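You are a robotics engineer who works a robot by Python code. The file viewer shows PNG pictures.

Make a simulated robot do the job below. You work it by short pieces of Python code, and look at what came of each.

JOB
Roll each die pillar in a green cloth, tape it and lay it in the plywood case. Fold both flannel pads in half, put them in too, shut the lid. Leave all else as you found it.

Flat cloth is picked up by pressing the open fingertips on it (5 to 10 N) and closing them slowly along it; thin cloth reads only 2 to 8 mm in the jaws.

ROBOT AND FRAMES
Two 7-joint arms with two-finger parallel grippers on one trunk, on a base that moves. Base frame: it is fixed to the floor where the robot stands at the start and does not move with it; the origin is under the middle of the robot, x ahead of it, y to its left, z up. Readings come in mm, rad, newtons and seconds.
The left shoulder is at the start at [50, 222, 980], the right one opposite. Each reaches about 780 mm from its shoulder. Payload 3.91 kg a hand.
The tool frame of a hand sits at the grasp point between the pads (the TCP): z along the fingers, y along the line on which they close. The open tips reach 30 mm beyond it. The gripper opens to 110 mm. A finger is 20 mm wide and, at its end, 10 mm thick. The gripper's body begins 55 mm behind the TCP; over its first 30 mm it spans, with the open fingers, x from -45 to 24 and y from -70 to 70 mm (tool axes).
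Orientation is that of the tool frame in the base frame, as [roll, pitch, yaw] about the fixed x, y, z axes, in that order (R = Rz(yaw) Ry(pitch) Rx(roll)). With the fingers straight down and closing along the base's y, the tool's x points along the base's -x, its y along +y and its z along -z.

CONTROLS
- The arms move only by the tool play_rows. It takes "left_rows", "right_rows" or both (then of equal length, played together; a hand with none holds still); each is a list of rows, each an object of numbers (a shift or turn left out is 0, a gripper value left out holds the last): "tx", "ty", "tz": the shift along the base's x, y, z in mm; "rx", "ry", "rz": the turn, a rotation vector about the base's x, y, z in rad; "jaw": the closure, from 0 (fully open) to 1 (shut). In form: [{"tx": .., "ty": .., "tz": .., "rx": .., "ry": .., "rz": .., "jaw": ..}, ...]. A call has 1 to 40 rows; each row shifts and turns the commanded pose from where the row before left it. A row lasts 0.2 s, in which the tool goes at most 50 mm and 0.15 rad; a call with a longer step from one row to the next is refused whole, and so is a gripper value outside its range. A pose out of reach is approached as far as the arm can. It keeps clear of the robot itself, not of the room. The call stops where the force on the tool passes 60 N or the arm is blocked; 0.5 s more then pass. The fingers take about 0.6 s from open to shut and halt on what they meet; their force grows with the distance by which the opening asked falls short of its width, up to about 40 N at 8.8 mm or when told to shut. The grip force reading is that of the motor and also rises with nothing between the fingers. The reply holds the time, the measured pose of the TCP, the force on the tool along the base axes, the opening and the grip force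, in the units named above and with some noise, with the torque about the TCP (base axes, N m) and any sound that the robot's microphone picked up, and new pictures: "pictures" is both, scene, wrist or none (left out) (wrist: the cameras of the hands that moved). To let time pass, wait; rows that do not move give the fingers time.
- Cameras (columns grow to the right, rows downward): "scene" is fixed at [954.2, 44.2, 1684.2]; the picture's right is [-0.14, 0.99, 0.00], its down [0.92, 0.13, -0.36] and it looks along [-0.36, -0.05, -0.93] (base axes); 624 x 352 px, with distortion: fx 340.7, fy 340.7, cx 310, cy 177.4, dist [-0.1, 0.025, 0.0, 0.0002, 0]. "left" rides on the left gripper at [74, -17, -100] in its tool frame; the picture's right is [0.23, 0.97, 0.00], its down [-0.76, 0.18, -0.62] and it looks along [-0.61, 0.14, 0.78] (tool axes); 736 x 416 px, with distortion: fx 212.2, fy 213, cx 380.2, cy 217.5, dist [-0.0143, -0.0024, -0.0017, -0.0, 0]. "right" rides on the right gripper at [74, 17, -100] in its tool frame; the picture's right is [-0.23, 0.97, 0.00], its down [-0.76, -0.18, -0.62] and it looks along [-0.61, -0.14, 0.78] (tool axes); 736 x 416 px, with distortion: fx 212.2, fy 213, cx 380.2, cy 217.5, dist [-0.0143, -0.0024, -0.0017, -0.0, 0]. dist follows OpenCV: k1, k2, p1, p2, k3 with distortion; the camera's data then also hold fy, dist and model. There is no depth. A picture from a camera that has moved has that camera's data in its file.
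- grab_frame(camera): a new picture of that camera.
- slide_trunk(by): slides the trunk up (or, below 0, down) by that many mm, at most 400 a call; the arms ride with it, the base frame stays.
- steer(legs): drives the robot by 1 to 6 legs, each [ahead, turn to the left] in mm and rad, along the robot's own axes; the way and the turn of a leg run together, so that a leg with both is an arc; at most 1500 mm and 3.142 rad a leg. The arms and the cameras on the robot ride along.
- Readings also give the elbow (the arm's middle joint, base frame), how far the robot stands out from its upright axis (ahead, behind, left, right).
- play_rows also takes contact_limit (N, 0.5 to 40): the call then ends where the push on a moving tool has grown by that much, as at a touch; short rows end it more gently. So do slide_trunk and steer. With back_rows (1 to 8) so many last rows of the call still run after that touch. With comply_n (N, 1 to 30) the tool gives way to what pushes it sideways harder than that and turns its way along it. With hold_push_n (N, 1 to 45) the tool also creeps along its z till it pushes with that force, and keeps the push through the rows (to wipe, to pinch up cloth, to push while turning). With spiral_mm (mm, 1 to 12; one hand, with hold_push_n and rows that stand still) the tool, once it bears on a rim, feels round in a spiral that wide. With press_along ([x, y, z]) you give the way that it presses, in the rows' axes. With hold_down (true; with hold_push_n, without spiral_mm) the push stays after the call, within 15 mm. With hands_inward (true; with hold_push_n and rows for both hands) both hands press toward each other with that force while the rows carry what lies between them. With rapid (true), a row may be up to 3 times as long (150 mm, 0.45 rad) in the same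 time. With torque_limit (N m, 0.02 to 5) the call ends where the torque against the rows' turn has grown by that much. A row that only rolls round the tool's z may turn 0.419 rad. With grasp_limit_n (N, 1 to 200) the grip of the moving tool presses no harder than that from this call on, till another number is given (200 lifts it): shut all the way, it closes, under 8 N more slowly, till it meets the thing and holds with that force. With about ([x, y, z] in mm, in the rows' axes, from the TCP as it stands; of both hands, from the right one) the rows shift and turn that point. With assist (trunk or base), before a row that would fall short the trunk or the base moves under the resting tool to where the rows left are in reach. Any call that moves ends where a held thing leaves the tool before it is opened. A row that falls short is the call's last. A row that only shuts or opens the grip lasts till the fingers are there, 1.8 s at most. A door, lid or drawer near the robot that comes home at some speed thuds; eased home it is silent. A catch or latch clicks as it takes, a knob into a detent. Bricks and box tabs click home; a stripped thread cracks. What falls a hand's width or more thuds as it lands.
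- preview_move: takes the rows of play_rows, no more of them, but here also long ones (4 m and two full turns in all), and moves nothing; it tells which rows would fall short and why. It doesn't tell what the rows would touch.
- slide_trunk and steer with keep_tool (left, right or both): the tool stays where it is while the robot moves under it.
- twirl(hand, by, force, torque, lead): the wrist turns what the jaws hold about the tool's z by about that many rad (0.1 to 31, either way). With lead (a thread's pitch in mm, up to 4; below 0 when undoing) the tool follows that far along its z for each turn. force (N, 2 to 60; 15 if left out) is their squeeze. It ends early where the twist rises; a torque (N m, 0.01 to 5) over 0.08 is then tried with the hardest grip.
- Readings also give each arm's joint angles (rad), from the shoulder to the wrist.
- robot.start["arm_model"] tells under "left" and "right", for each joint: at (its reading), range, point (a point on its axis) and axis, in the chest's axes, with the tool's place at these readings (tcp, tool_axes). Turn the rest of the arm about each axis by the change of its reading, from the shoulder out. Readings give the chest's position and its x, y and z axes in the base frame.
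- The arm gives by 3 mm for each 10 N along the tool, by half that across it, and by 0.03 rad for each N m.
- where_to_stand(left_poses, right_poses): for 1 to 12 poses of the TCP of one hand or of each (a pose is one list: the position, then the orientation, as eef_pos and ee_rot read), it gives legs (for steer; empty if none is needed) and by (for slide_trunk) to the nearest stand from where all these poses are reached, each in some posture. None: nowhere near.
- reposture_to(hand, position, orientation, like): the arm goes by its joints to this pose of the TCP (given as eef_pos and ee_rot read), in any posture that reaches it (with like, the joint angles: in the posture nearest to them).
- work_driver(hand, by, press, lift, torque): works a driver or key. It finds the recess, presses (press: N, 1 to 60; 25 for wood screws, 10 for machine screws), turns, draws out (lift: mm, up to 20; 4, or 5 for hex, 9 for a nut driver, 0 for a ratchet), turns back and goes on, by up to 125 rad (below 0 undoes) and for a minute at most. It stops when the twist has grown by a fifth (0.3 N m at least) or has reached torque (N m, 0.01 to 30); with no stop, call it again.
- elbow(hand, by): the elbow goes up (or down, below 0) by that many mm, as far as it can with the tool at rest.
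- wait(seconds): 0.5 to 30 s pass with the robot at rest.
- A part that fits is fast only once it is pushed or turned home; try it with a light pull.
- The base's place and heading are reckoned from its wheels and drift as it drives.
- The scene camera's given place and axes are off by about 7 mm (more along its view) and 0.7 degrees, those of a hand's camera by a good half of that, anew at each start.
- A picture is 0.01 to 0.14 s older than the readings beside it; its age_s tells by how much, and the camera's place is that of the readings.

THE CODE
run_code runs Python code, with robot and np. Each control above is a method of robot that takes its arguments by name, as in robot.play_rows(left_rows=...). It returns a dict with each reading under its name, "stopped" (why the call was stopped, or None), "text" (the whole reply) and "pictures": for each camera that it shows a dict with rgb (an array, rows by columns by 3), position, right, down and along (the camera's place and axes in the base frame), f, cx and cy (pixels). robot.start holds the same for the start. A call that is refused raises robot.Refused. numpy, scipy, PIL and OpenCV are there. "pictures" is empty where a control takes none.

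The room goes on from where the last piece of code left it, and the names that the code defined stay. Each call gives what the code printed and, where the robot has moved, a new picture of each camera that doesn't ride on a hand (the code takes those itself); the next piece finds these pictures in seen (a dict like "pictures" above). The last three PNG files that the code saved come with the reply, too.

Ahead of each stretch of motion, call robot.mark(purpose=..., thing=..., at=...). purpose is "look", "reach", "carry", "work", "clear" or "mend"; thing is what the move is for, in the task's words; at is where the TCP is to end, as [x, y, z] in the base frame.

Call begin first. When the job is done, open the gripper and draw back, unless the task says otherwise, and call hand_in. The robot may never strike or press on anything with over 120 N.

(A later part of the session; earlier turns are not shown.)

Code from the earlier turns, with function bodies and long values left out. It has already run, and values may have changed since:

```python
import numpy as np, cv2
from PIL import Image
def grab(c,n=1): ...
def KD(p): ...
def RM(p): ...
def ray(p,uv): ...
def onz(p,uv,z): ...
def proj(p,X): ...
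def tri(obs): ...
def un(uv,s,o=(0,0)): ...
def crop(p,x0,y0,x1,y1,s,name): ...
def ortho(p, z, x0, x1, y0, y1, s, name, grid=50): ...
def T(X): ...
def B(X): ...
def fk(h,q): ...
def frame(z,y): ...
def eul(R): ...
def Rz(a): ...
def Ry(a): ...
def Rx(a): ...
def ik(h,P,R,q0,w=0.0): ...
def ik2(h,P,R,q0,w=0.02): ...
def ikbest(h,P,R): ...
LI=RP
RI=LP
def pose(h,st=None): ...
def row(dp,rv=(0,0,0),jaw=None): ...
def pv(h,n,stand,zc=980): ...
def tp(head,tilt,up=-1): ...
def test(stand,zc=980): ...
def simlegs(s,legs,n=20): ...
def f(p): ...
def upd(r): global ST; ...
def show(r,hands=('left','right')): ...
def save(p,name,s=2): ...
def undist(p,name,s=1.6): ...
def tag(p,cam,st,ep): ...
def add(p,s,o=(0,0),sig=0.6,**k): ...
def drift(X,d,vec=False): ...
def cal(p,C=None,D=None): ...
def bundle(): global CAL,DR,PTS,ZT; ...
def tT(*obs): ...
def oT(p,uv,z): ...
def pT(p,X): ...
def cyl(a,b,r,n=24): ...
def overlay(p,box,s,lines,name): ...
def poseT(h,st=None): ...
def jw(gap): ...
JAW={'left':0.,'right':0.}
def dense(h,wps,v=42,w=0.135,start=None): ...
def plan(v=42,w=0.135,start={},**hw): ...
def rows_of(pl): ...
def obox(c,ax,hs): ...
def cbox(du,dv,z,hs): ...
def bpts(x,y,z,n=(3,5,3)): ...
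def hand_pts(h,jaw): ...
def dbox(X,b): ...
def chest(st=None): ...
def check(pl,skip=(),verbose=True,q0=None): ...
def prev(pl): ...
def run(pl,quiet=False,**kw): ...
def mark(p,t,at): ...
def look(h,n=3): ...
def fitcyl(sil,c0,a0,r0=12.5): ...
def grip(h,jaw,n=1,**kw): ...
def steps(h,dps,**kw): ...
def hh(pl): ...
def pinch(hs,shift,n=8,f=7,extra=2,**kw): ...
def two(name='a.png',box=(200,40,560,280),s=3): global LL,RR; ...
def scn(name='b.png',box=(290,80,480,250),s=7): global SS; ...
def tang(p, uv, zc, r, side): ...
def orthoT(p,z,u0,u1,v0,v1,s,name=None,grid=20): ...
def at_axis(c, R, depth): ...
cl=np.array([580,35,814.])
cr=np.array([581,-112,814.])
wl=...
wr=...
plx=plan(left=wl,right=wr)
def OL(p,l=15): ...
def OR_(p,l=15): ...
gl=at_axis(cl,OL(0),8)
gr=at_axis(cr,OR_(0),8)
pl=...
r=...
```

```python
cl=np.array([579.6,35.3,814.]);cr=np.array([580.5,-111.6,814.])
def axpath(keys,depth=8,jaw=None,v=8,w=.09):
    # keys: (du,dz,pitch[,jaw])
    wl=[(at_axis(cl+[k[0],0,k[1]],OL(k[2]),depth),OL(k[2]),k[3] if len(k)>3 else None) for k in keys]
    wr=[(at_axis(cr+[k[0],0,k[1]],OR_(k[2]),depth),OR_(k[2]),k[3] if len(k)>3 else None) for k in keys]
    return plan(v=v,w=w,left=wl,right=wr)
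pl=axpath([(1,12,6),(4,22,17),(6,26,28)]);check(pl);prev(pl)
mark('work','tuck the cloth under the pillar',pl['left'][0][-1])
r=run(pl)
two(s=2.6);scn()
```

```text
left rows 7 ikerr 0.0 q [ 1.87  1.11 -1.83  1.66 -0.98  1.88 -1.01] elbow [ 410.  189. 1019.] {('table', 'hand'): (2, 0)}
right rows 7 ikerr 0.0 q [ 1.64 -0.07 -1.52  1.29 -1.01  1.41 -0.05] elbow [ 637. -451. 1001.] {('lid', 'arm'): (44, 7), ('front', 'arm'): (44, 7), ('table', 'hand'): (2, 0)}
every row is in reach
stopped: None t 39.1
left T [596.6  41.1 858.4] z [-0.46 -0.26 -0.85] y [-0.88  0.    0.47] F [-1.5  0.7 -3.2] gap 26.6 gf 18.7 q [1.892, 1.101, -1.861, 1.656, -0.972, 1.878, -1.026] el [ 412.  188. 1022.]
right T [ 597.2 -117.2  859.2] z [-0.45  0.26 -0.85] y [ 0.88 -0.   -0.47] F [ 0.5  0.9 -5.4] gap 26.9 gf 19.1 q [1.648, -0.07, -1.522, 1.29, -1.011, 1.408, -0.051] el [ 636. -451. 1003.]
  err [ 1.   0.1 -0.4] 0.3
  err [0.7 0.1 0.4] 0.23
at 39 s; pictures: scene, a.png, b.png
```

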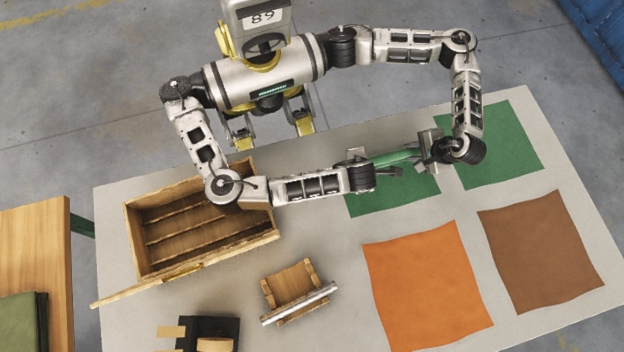

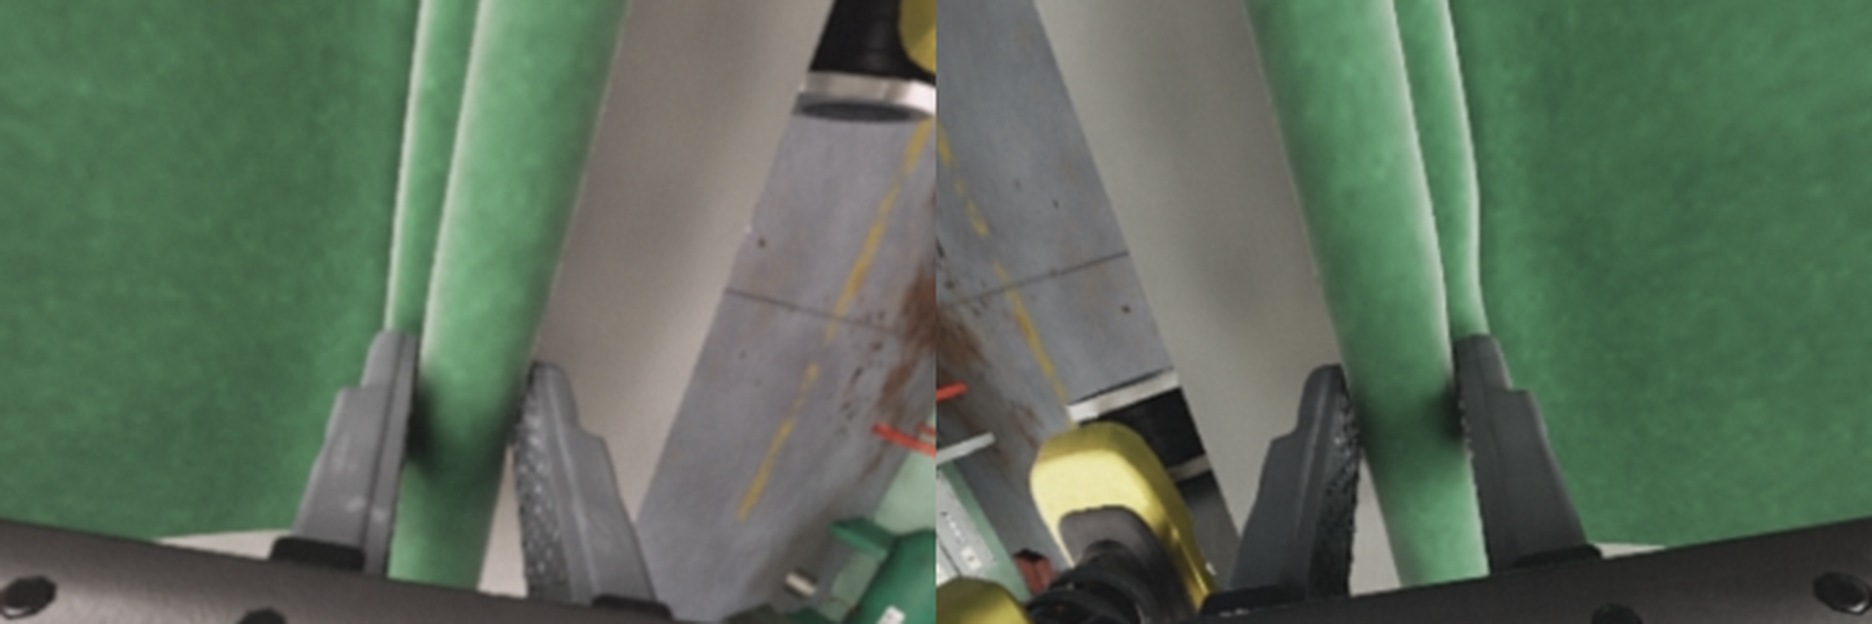

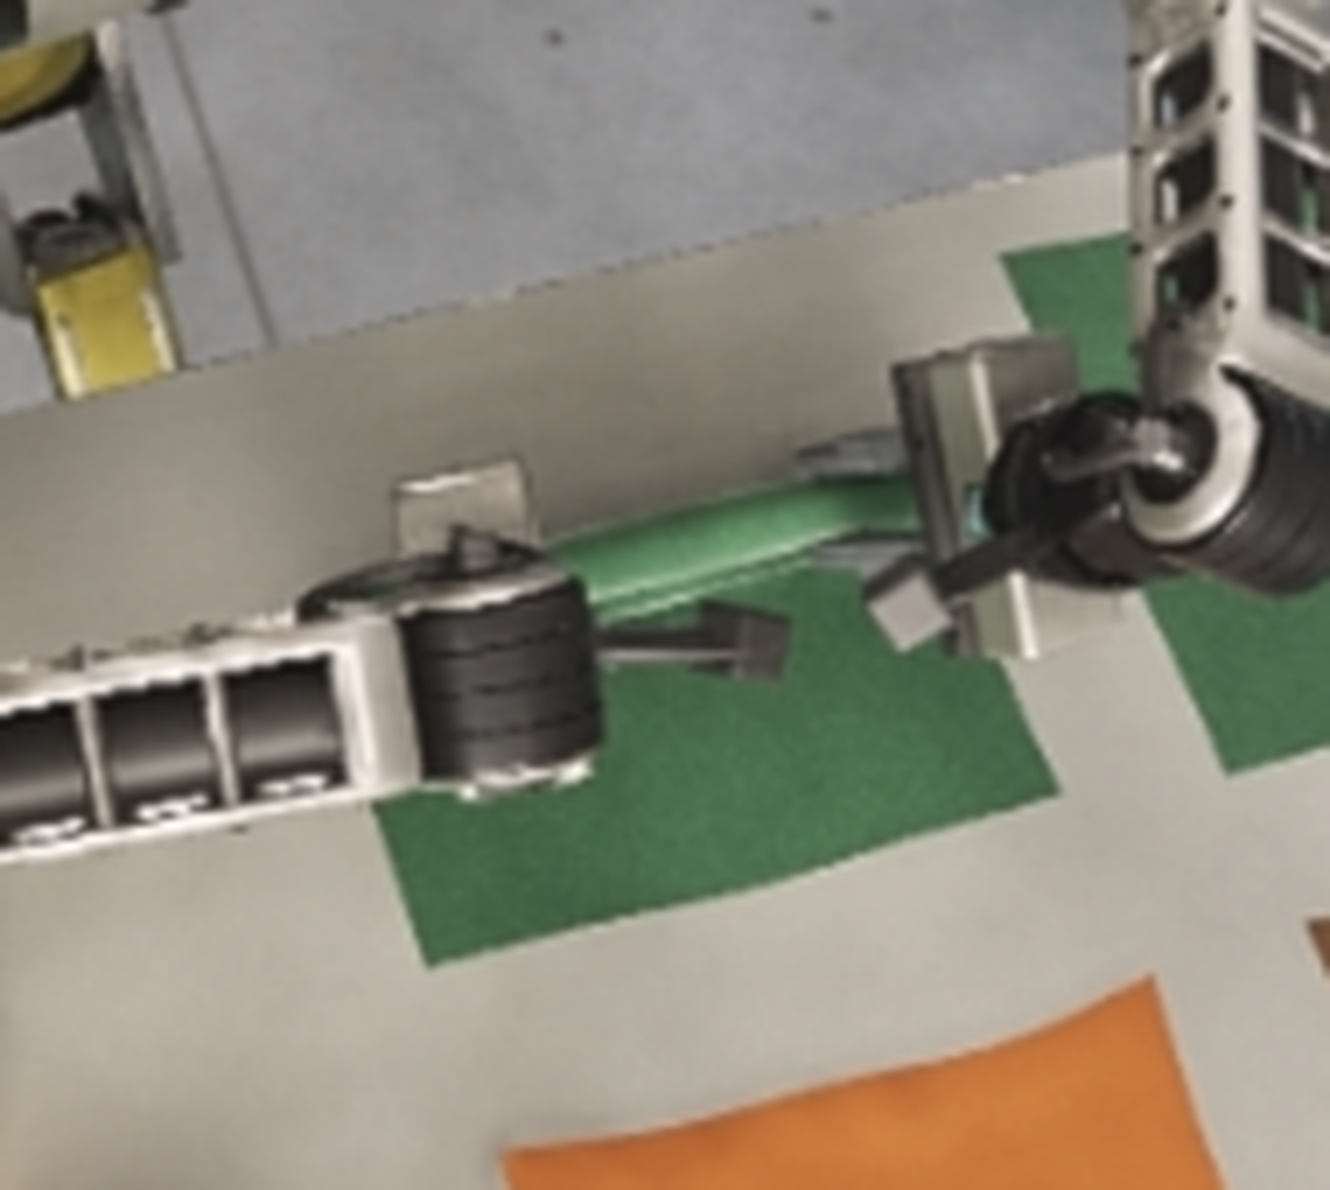

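```python
pl=axpath([(17,23,28),(27,15,27),(28,6,18)],v=7);check(pl)
r=run(pl)
two(s=2.6);scn()
```

```text
left rows 7 ikerr 0.0 q [ 1.88  1.14 -1.85  1.71 -1.07  1.72 -1.07] elbow [ 401.  193. 1016.] {('table', 'hand'): (2, 7)}
right rows 7 ikerr 0.0 q [ 1.68 -0.06 -1.58  1.34 -1.14  1.33 -0.05] elbow [ 637. -453. 1010.] {('lid', 'arm'): (37, 4), ('front', 'arm'): (42, 4), ('table', 'hand'): (2, 7)}
stopped: None t 41.0
left T [613.8  40.6 840.5] z [-0.3  -0.26 -0.92] y [-0.95  0.    0.31] F [ 1.6  1.8 -1.8] gap 26.6 gf 18.5 q [1.864, 1.147, -1.829, 1.712, -1.075, 1.726, -1.066] el [ 401.  193. 1015.]
right T [ 615.2 -117.8  840.2] z [-0.3   0.26 -0.92] y [ 0.95  0.   -0.31] F [ 0.8 -2.  -3.7] gap 26.6 gf 19.2 q [1.677, -0.059, -1.58, 1.34, -1.138, 1.335, -0.051] el [ 637. -453. 1010.]
  err [-0.3 -0.4  0.3] 0.18
  err [ 0.1 -0.5 -0. ] 0.05
at 41 s; pictures: scene, a.png, b.png
```

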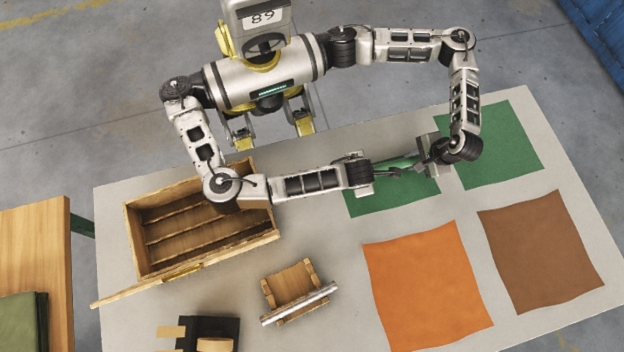

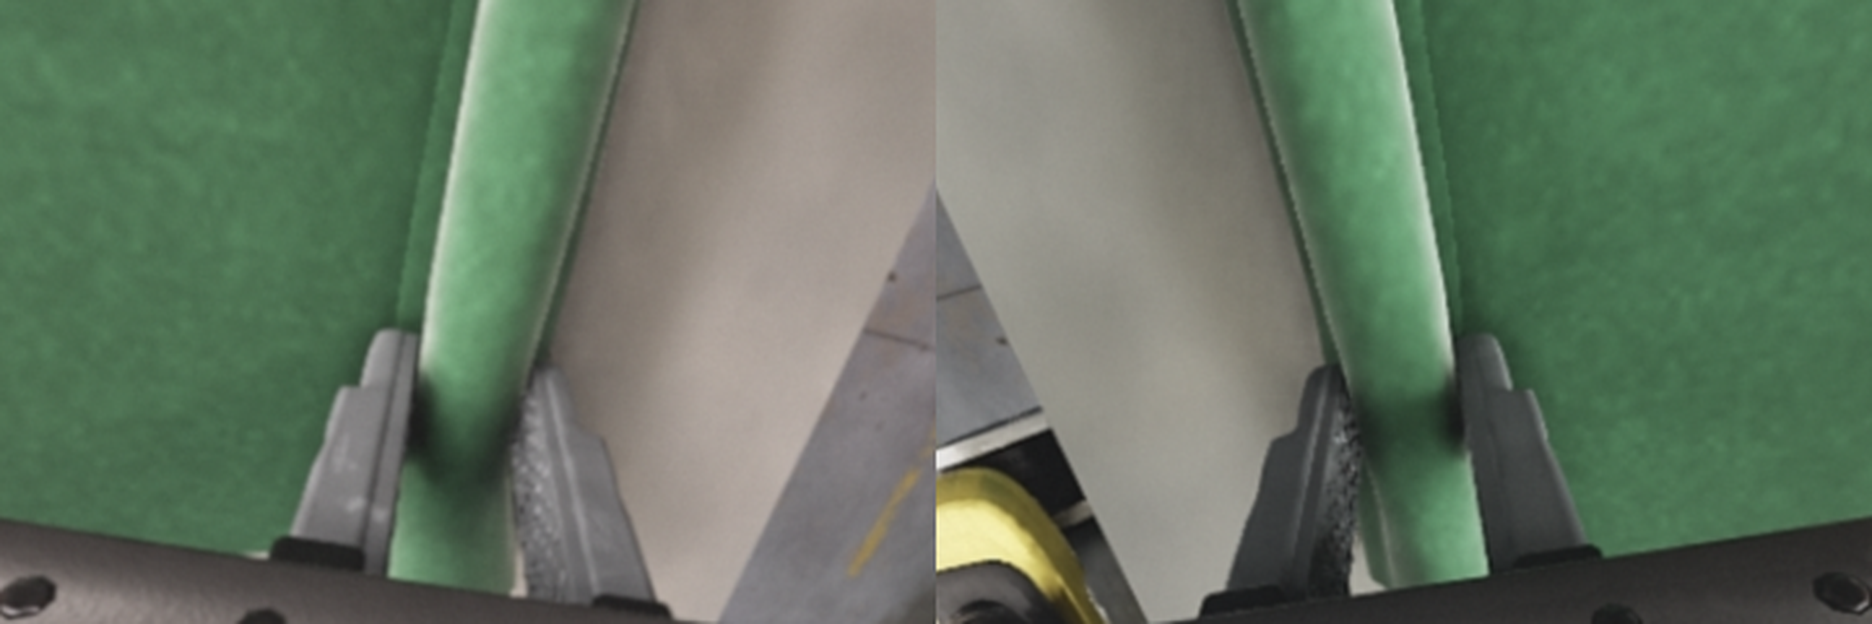

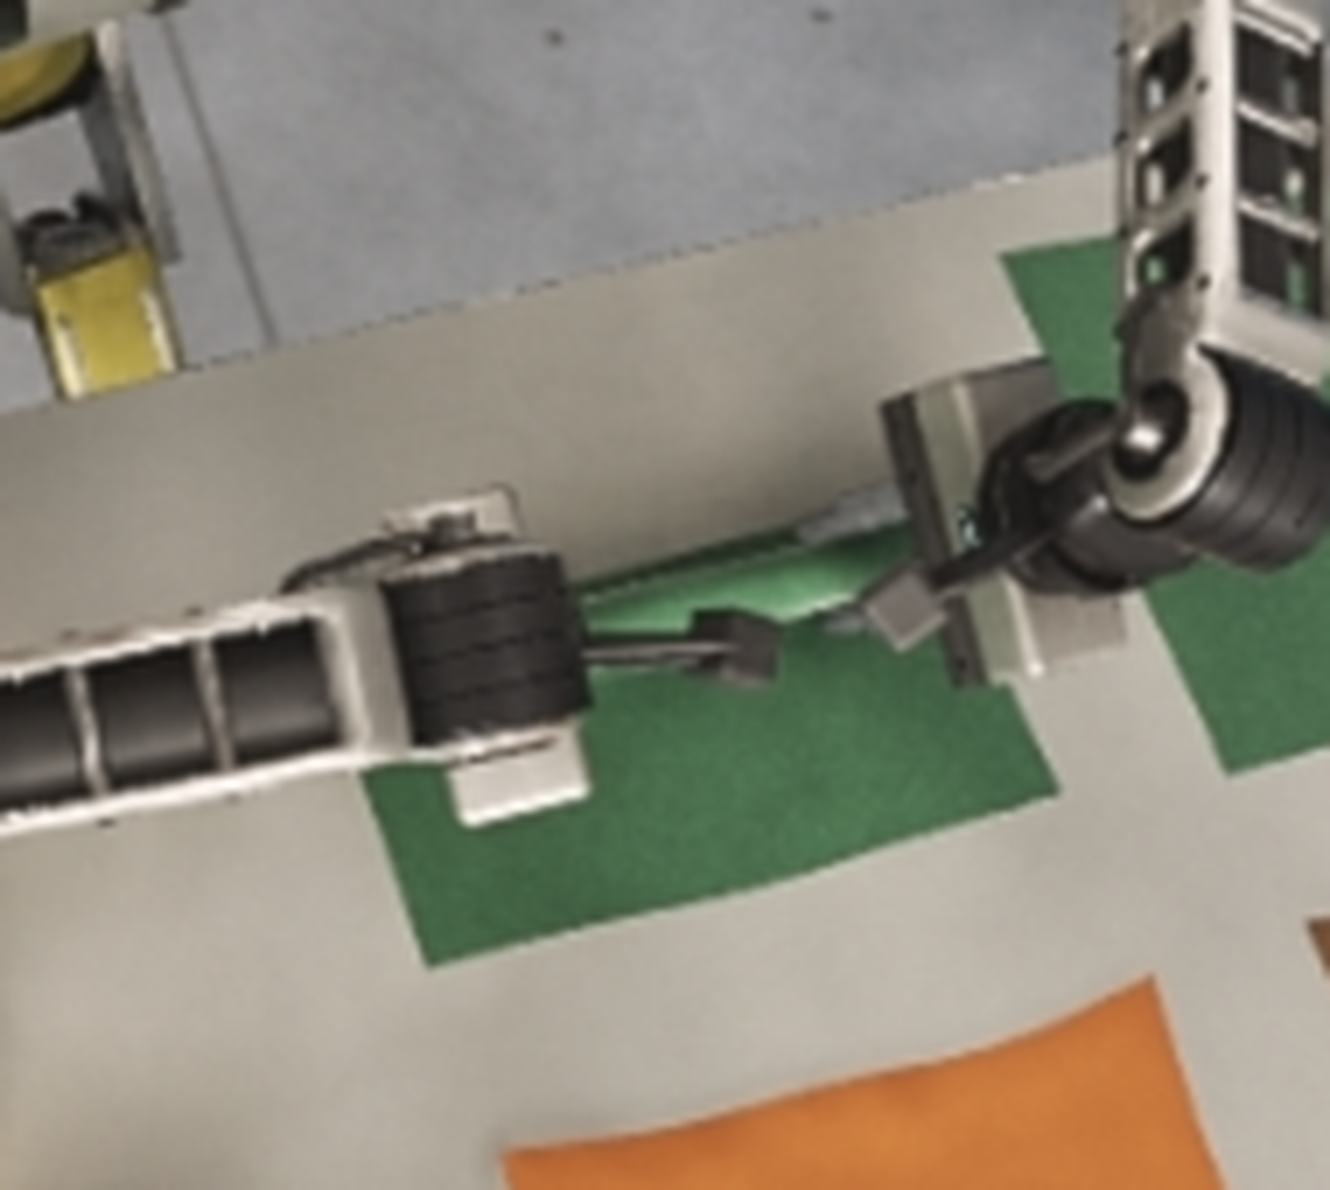

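```python
two(box=(320,0,480,220),s=5.5)
print(oT(LL,un([(447,2),(420,160),(400,300)],2.6,(200,40)),803));print(oT(RR,un([(1413-936,2),(1440-936,170),(1458-936,290)],2.6,(200,40)),803))
print('rear',oT(LL,un([(637,2),(590,200),(552,345)],2.6,(200,40)),807));print(oT(RR,un([(1228-936,2),(1280-936,200),(1320-936,345)],2.6,(200,40)),807))
print(T(cal(LL)['position']),T(cal(RR)['position']))
print(oT(SS,un([(428,968),(1060,795)],7,(290,80)),801))
```

```text
[[624.05 -44.16 803.  ]
 [624.07 -14.14 803.  ]
 [623.16  17.38 803.  ]]
[[622.14 -30.89 803.  ]
 [621.78 -63.39 803.  ]
 [621.19 -90.84 803.  ]]
rear [[581.62 -57.24 807.  ]
 [579.54 -15.86 807.  ]
 [578.73  21.82 807.  ]]
[[579.92 -18.34 807.  ]
 [579.51 -60.61 807.  ]
 [579.69 -98.66 807.  ]]
[664.04  -3.03 940.9 ] [665.07 -73.89 942.19]
[[ 716.4  -172.99  801.  ]
 [ 715.57   94.12  801.  ]]
at 41 s; pictures: a.png
```

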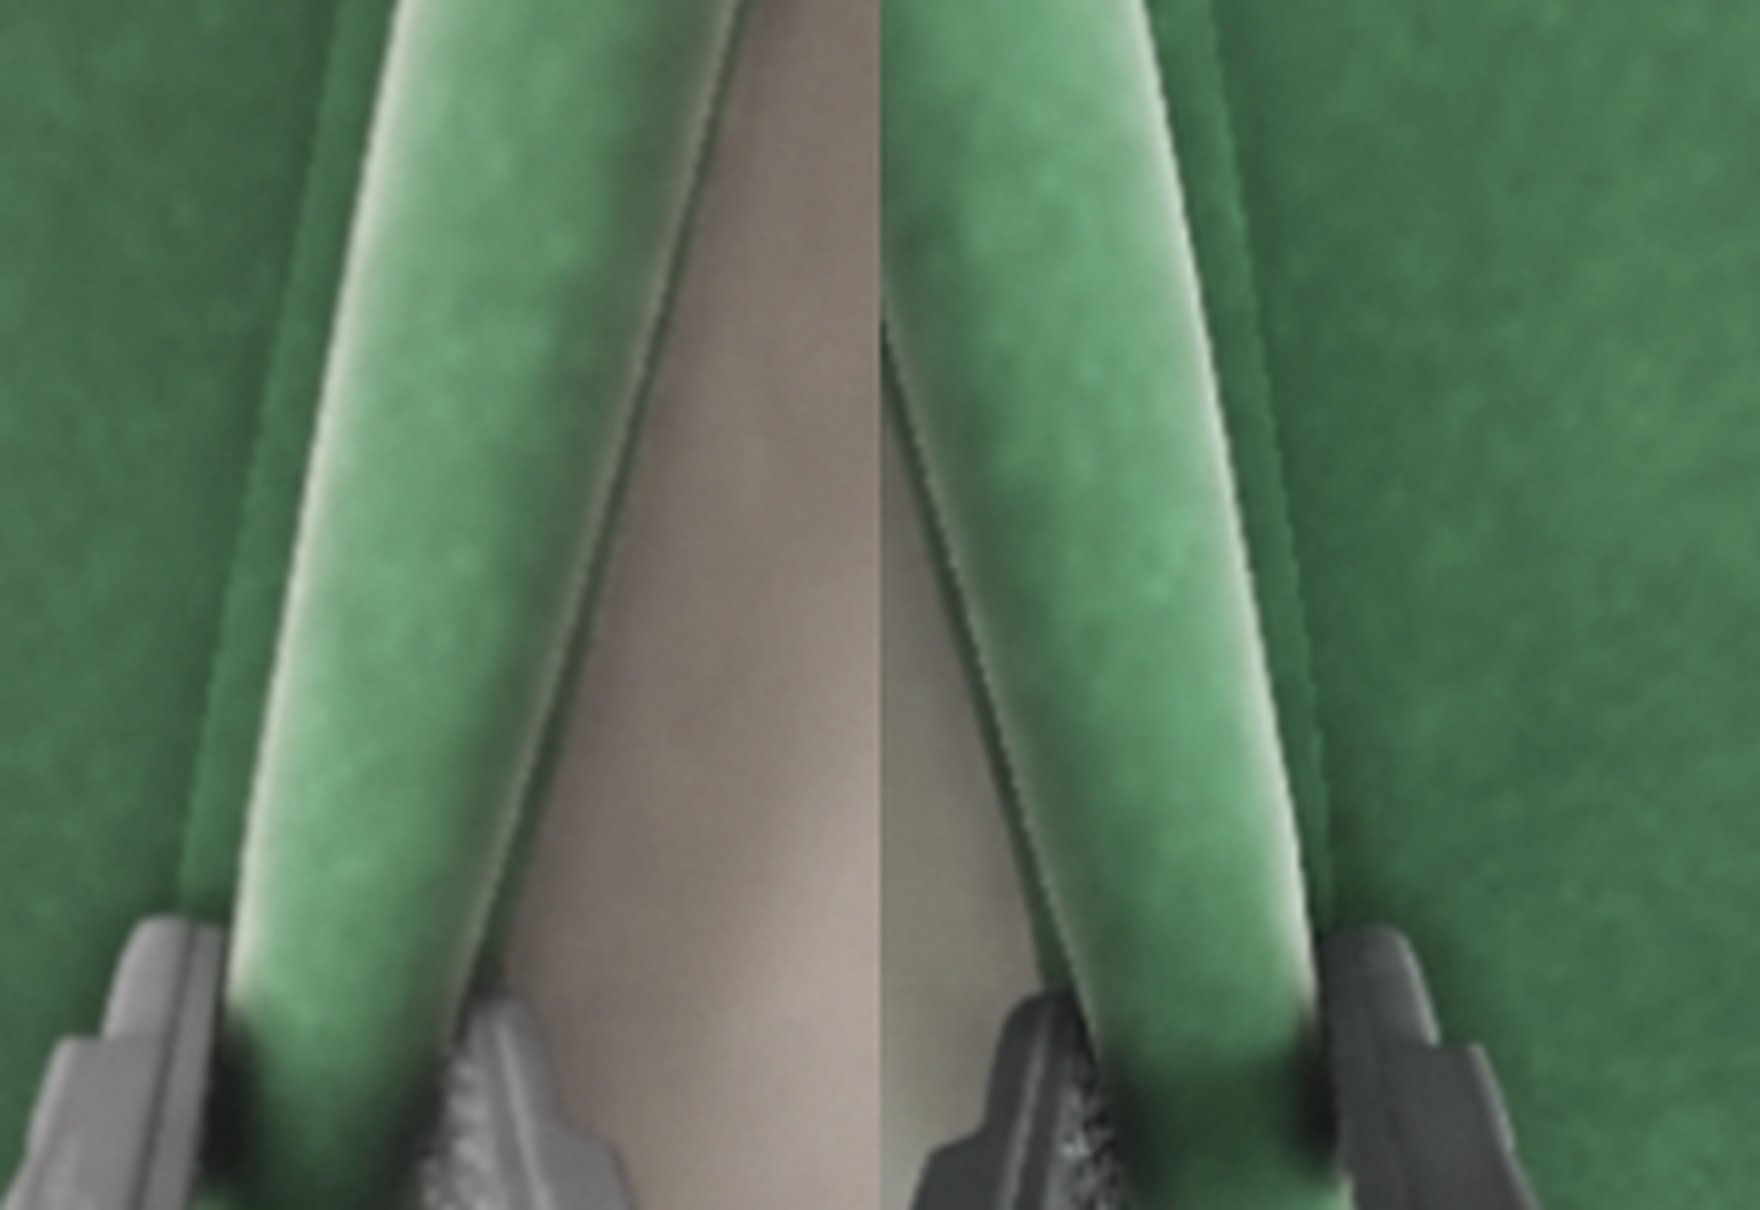

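```python
pl=axpath([(14,5,17),(3,4,15),(2,1.8,11)],v=7)
r=run(pl)
two(box=(290,0,470,220),s=5)
print(oT(LL,un([(447,2),(420,160),(400,300)],2.6,(200,40)),803))
```

```text
stopped: None t 42.8
left T [585.6  41.4 837.2] z [-0.19 -0.26 -0.95] y [-0.98 -0.    0.19] F [ 0.7 -0.5 -2.8] gap 26.6 gf 18.6 q [1.881, 1.306, -1.805, 1.915, -1.15, 1.646, -1.042] el [ 357.  207. 1006.]
right T [ 586.7 -117.   837.1] z [-0.18  0.26 -0.95] y [ 0.98  0.   -0.19] F [ 0.8  1.  -3.1] gap 26.6 gf 18.4 q [1.749, -0.056, -1.634, 1.522, -1.225, 1.222, 0.099] el [ 634. -455. 1032.]
  err [-0.1  0.4  0.5] 0.14
  err [0.2 0.3 0.4] 0.31
[[600.65 -42.61 803.  ]
 [600.64 -13.04 803.  ]
 [599.74  18.02 803.  ]]
at 43 s; pictures: scene, a.png
```

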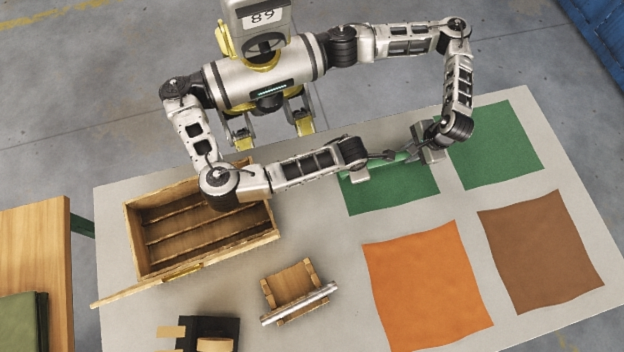

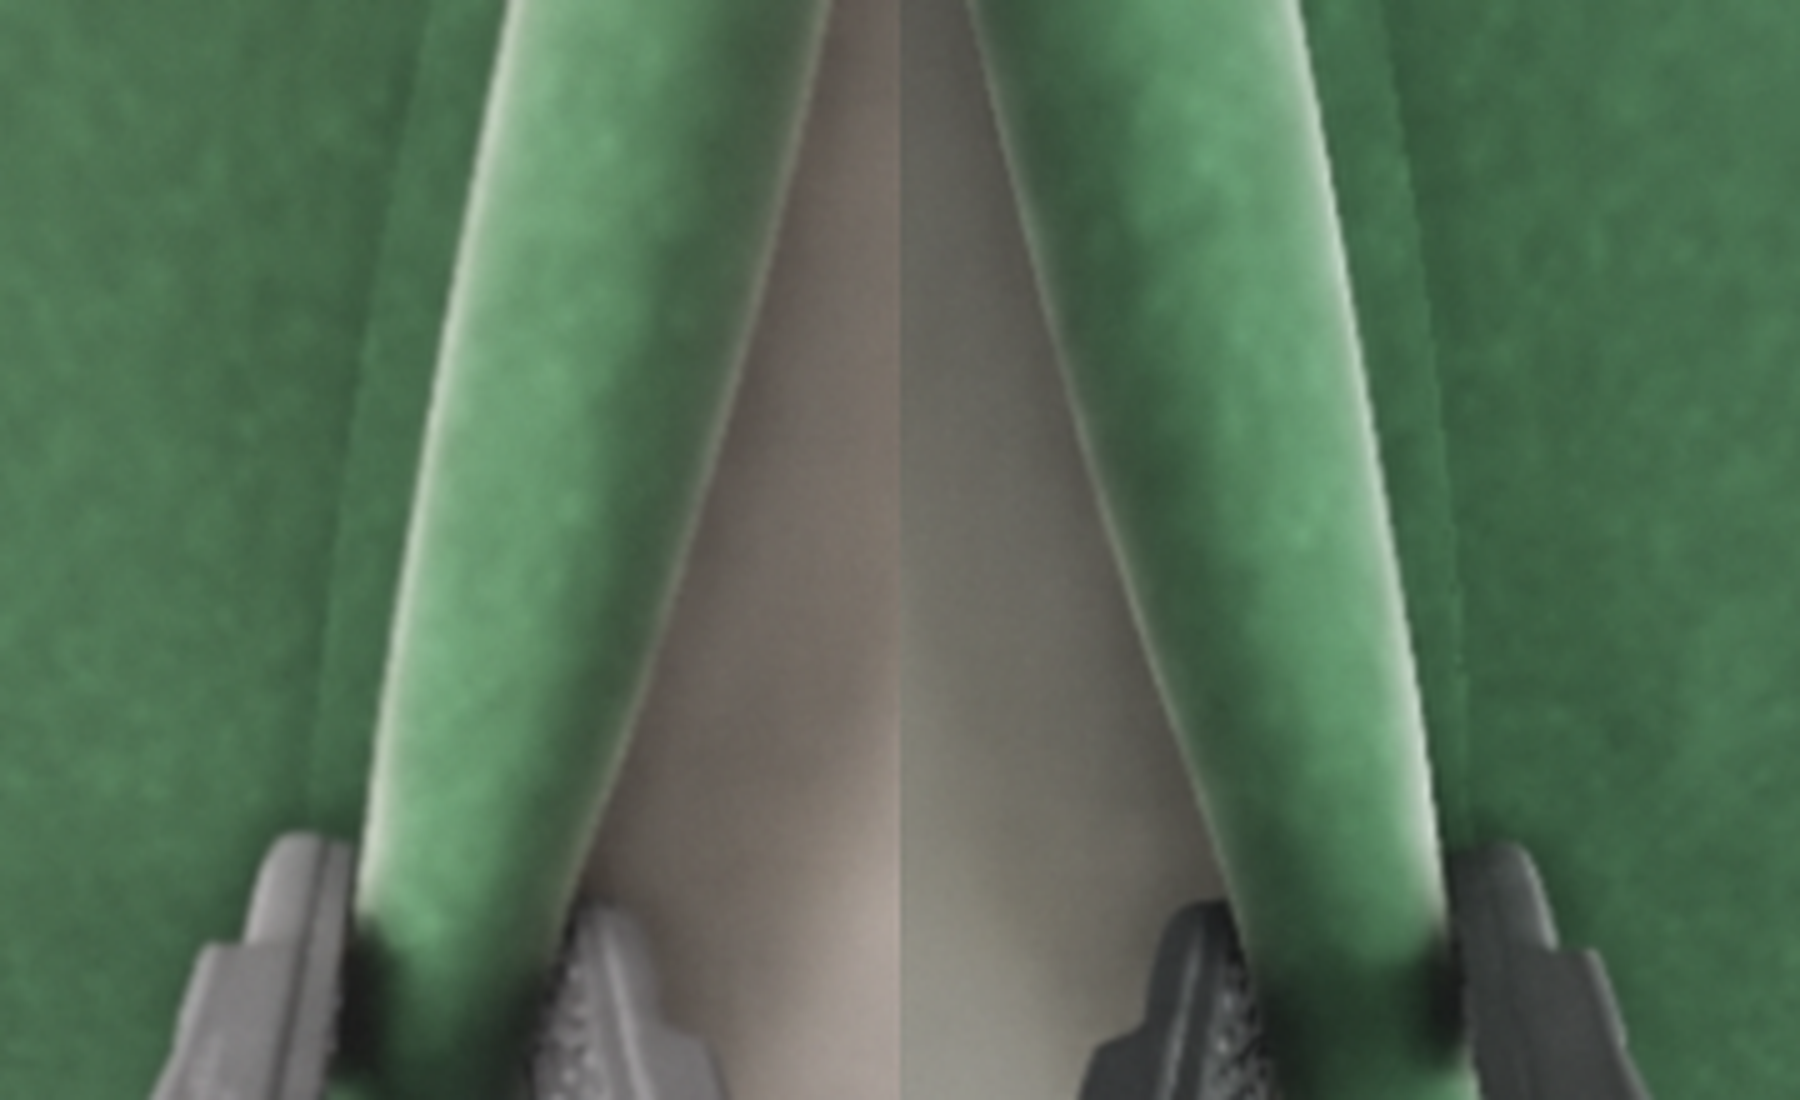

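```python
def axpath(keys,v=8,w=.09):
    # keys: (du,dz,pitch,depth[,jaw])
    wl=[(at_axis(cl+[k[0],0,k[1]],OL(k[2]),k[3]),OL(k[2]),k[4] if len(k)>4 else None) for k in keys]
    wr=[(at_axis(cr+[k[0],0,k[1]],OR_(k[2]),k[3]),OR_(k[2]),k[4] if len(k)>4 else None) for k in keys]
    return plan(v=v,w=w,left=wl,right=wr)
r=run(axpath([(2,0.2,11,8)]))
r=grip(['left','right'],jw(31))
pl=axpath([(2,0.2,0,5),(2,0.2,-24,3)],w=.12);check(pl)
r=run(pl)
two(box=(290,0,470,220),s=5)
```

```text
stopped: None t 43.6
left T [585.6  40.6 836. ] z [-0.18 -0.26 -0.95] y [-0.98  0.    0.19] F [-0.2 -0.2  0.7] gap 26.6 gf 19.2 q [1.876, 1.306, -1.805, 1.918, -1.154, 1.639, -1.042] el [ 357.  207. 1005.]
right T [ 586.6 -117.7  836.7] z [-0.18  0.26 -0.95] y [ 0.98  0.   -0.19] F [0.7 1.4 0.6] gap 26.6 gf 19.1 q [1.751, -0.058, -1.635, 1.518, -1.223, 1.229, 0.101] el [ 634. -455. 1032.]
  err [-0.1 -0.4  0.9] 0.09
  err [ 0.1 -0.4  1.6] 0.25
stopped: None t 45.7
left T [585.8  40.4 836.2] z [-0.18 -0.26 -0.95] y [-0.98 -0.    0.19] F [-0.5 -0.8  3.5] gap 30.4 gf 0.1 q [1.876, 1.306, -1.805, 1.918, -1.154, 1.639, -1.042] el [ 357.  207. 1005.]
right T [ 586.5 -117.6  837.5] z [-0.18  0.26 -0.95] y [ 0.98  0.   -0.19] F [0.3 0.8 0.7] gap 30.4 gf 0.0 q [1.751, -0.059, -1.634, 1.515, -1.22, 1.232, 0.099] el [ 633. -454. 1032.]
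left rows 7 ikerr 0.0 q [ 1.91  1.74 -1.78  2.33 -1.47  1.22 -1.15] elbow [235. 207. 967.] {('table', 'hand'): (-3, 7)}
right rows 7 ikerr 0.0 q [ 2.03 -0.19 -1.78  1.83 -1.71  1.18  0.6 ] elbow [ 598. -419. 1105.] {('table', 'hand'): (-3, 7)}
stopped: None t 47.5
left T [568.9  41.8 838.9] z [ 0.4  -0.25 -0.88] y [-0.91 -0.   -0.41] F [-0.2 -0.1  5.1] gap 30.8 gf 0.8 q [1.868, 1.742, -1.735, 2.342, -1.477, 1.21, -1.14] el [234. 207. 968.]
right T [ 568.5 -118.8  839.7] z [ 0.39  0.27 -0.88] y [0.92 0.01 0.4 ] F [-4.4 -0.3 13.2] gap 30.8 gf 0.5 q [2.044, -0.192, -1.777, 1.838, -1.698, 1.164, 0.597] el [ 597. -419. 1108.]
  err [-2.1 -0.5  0.9] 0.41
  err [-3.4 -0.2  1.7] 0.58
at 48 s; pictures: scene, a.png
```

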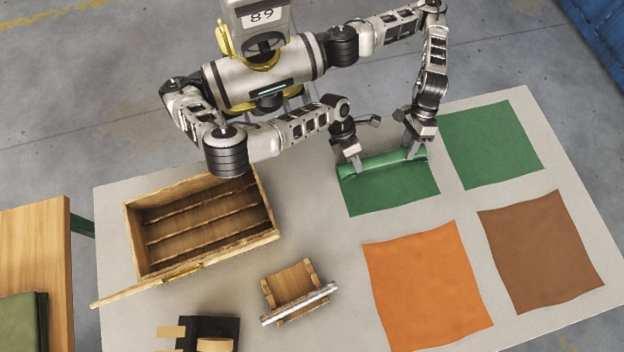

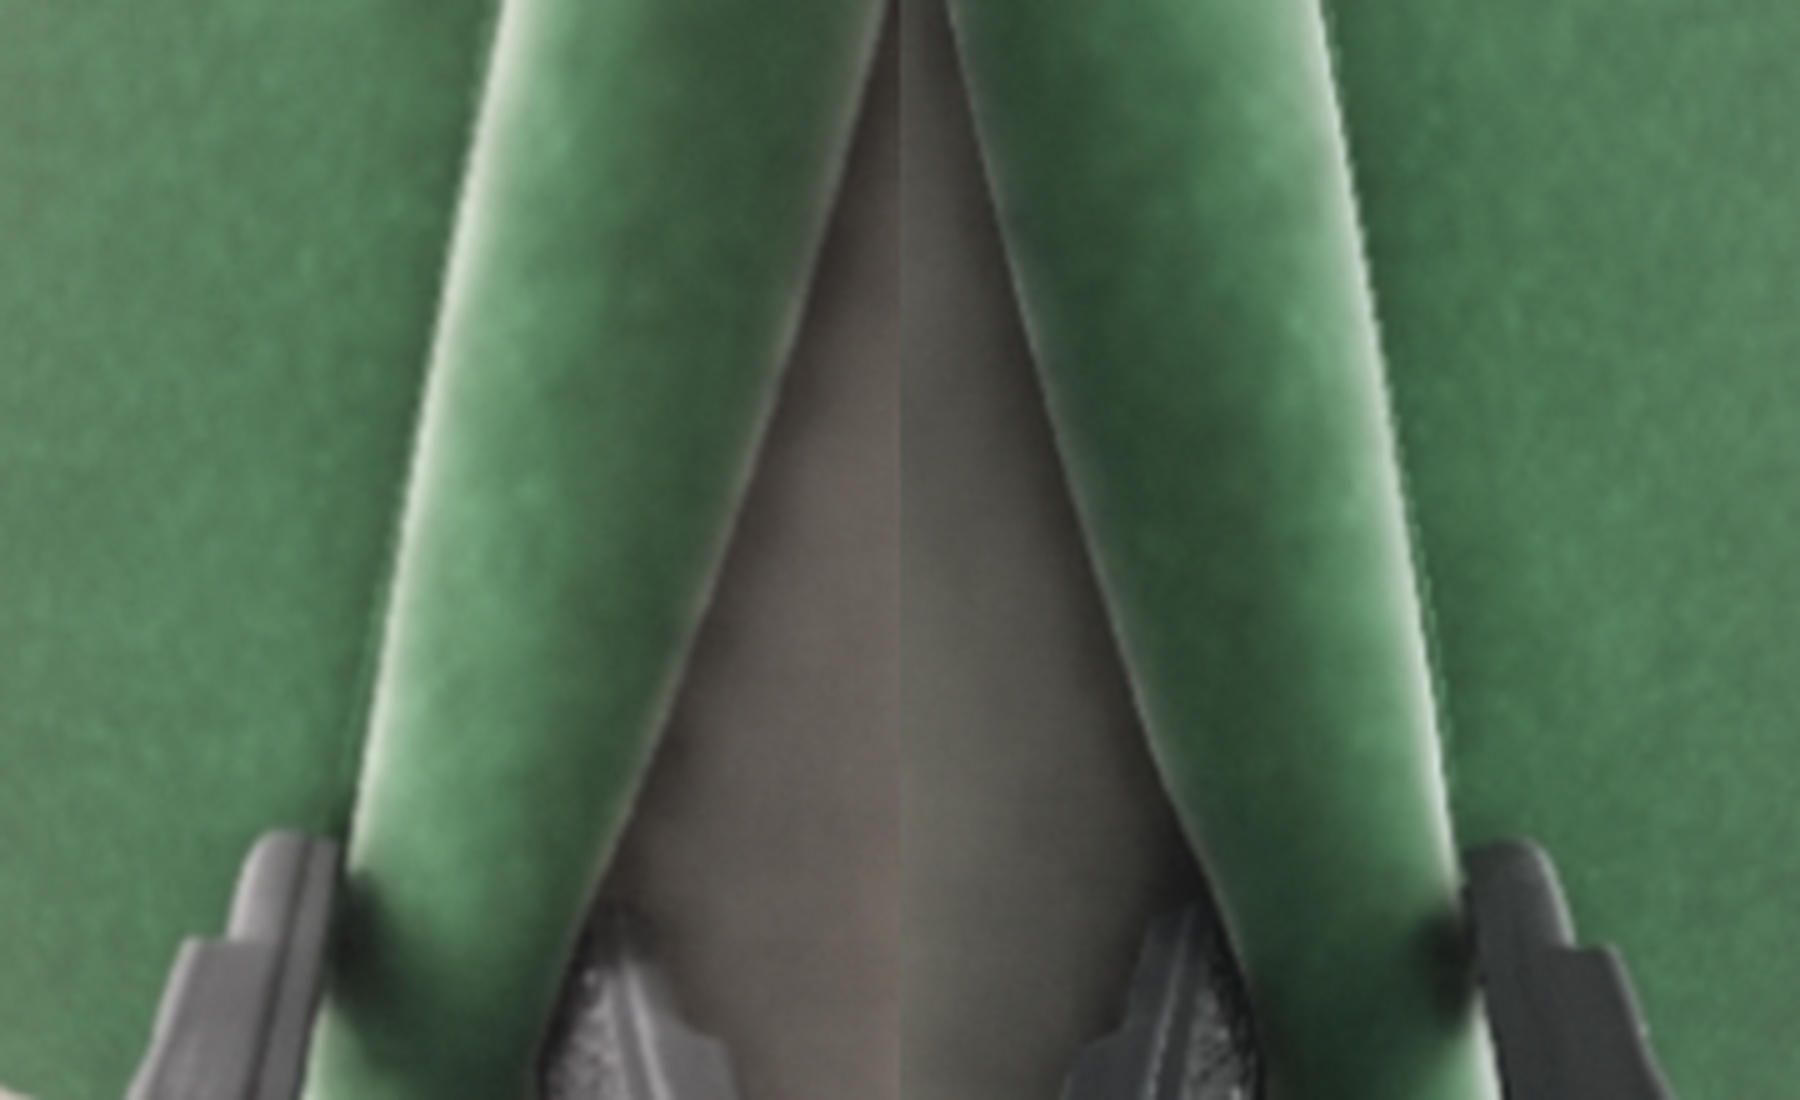

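```python
Pl,Rl=poseT('left');Pr,Rr=poseT('right')
rl=[row(B(-1.8*Rl[:,2]),jaw=jw(26)),dict(jaw=jw(22)),{}];rr=[row(B(-4.0*Rr[:,2]),jaw=jw(26)),dict(jaw=jw(22)),{}]
r=upd(robot.play_rows(left_rows=rl,right_rows=rr));JAW['left']=JAW['right']=jw(22);show(r)
def axis_of(h,z=814.3):
    P,R=poseT(h);t=(z-P[2])/R[2,2];return P+t*R[:,2],30-t
print(axis_of('left'),axis_of('right'))
scn()
```

```text
stopped: None t 48.2
left T [570.   42.1 838.6] z [ 0.39 -0.26 -0.88] y [-0.91  0.   -0.41] F [ 2.  -1.5  2.7] gap 26.9 gf 25.2 q [1.868, 1.74, -1.733, 2.337, -1.468, 1.211, -1.147] el [234. 207. 968.]
right T [ 569.7 -119.2  839.1] z [ 0.39  0.26 -0.88] y [ 0.91 -0.    0.41] F [0.3 1.9 3.7] gap 26.6 gf 23.0 q [2.046, -0.195, -1.777, 1.84, -1.702, 1.169, 0.606] el [ 596. -419. 1108.]
(array([580.87,  34.97, 814.3 ]), np.float64(2.46470184262936)) (array([ 580.82, -111.94,  814.3 ]), np.float64(1.8844936965640997))
at 50 s; pictures: scene, b.png
```

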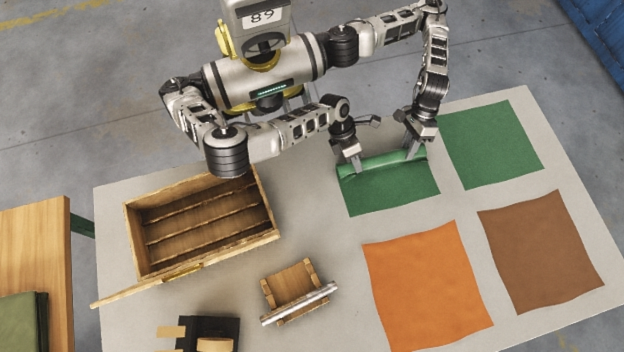

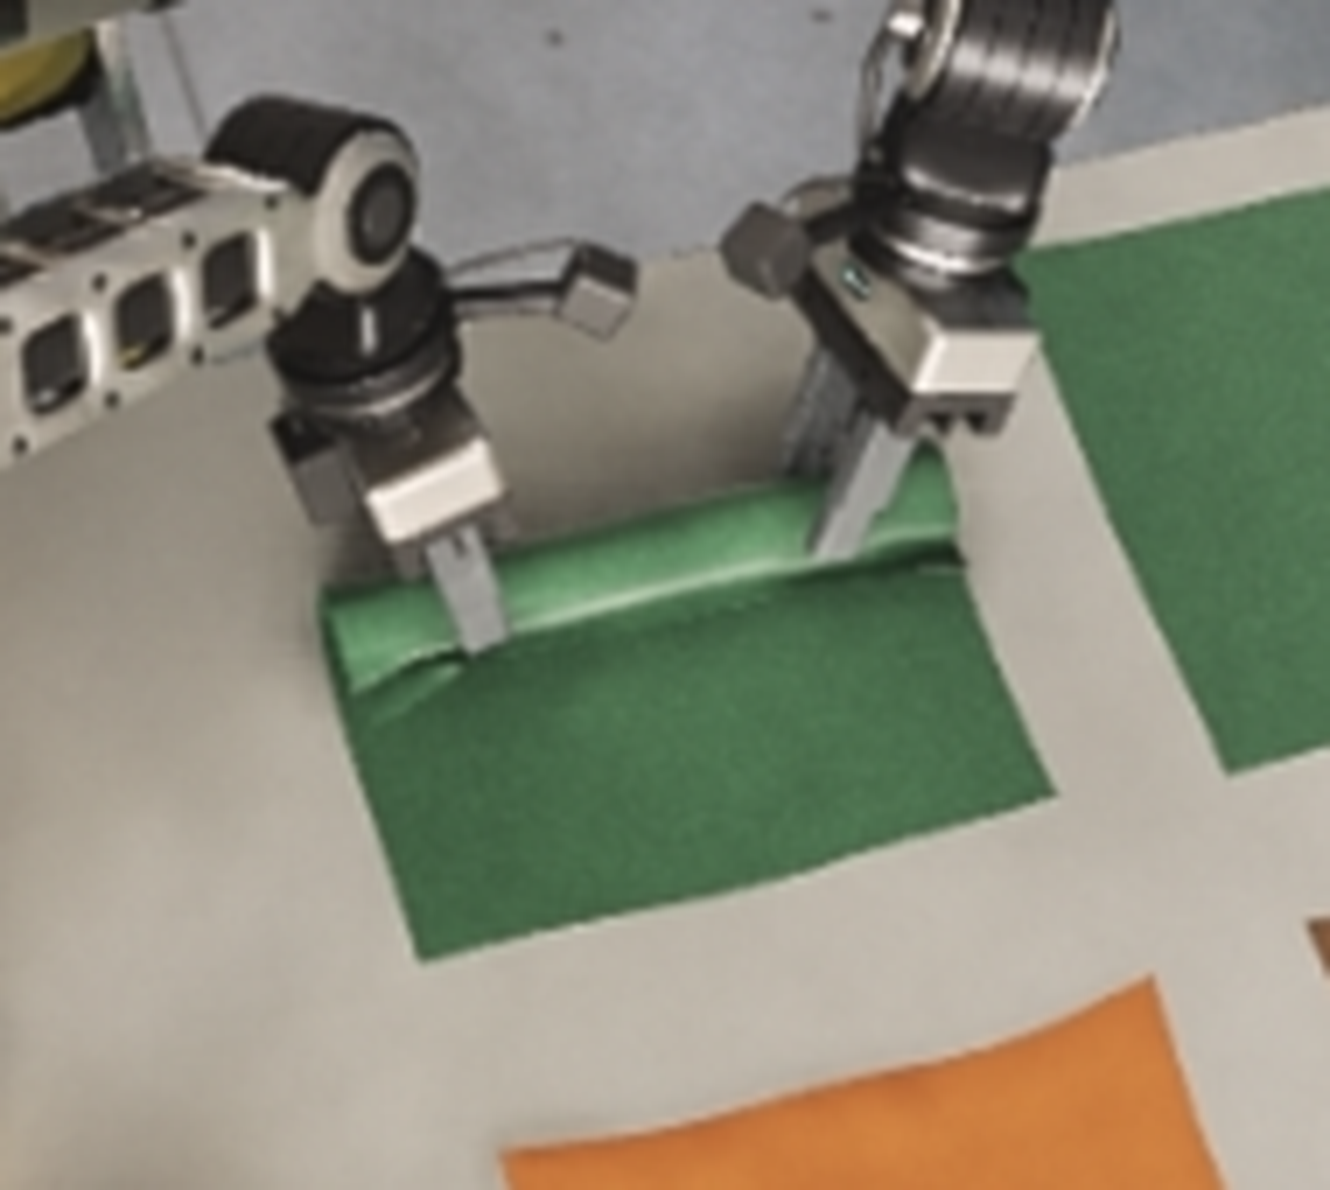

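```python
cl=np.array([580.9,35,814.3]);cr=np.array([580.8,-112,814.3])
pl=axpath([(5.7,0.8,0,2.2),(11.3,2.4,23,2.2)],w=.12)
mark('work','roll the pillar in the green cloth',pl['left'][0][-1])
r=run(pl)
two(box=(290,0,470,220),s=5);scn()
```

```text
stopped: None t 52.2
left T [602.1  42.  839.8] z [-0.38 -0.25 -0.89] y [-0.92 -0.    0.39] F [-0.2 -0.1 -2.3] gap 26.6 gf 24.1 q [1.822, 1.14, -1.805, 1.702, -1.058, 1.794, -1.042] el [ 404.  193. 1012.]
right T [ 602.6 -119.3  839.9] z [-0.38  0.26 -0.89] y [ 0.92  0.   -0.39] F [ 0.8  1.  -2.7] gap 26.6 gf 22.8 q [1.653, -0.051, -1.578, 1.346, -1.075, 1.332, -0.054] el [ 638. -456. 1005.]
  err [-0.6 -0.1 -1.6] 0.27
  err [ 0.  -0.1 -1.5] 0.32
at 52 s; pictures: scene, a.png, b.png
```

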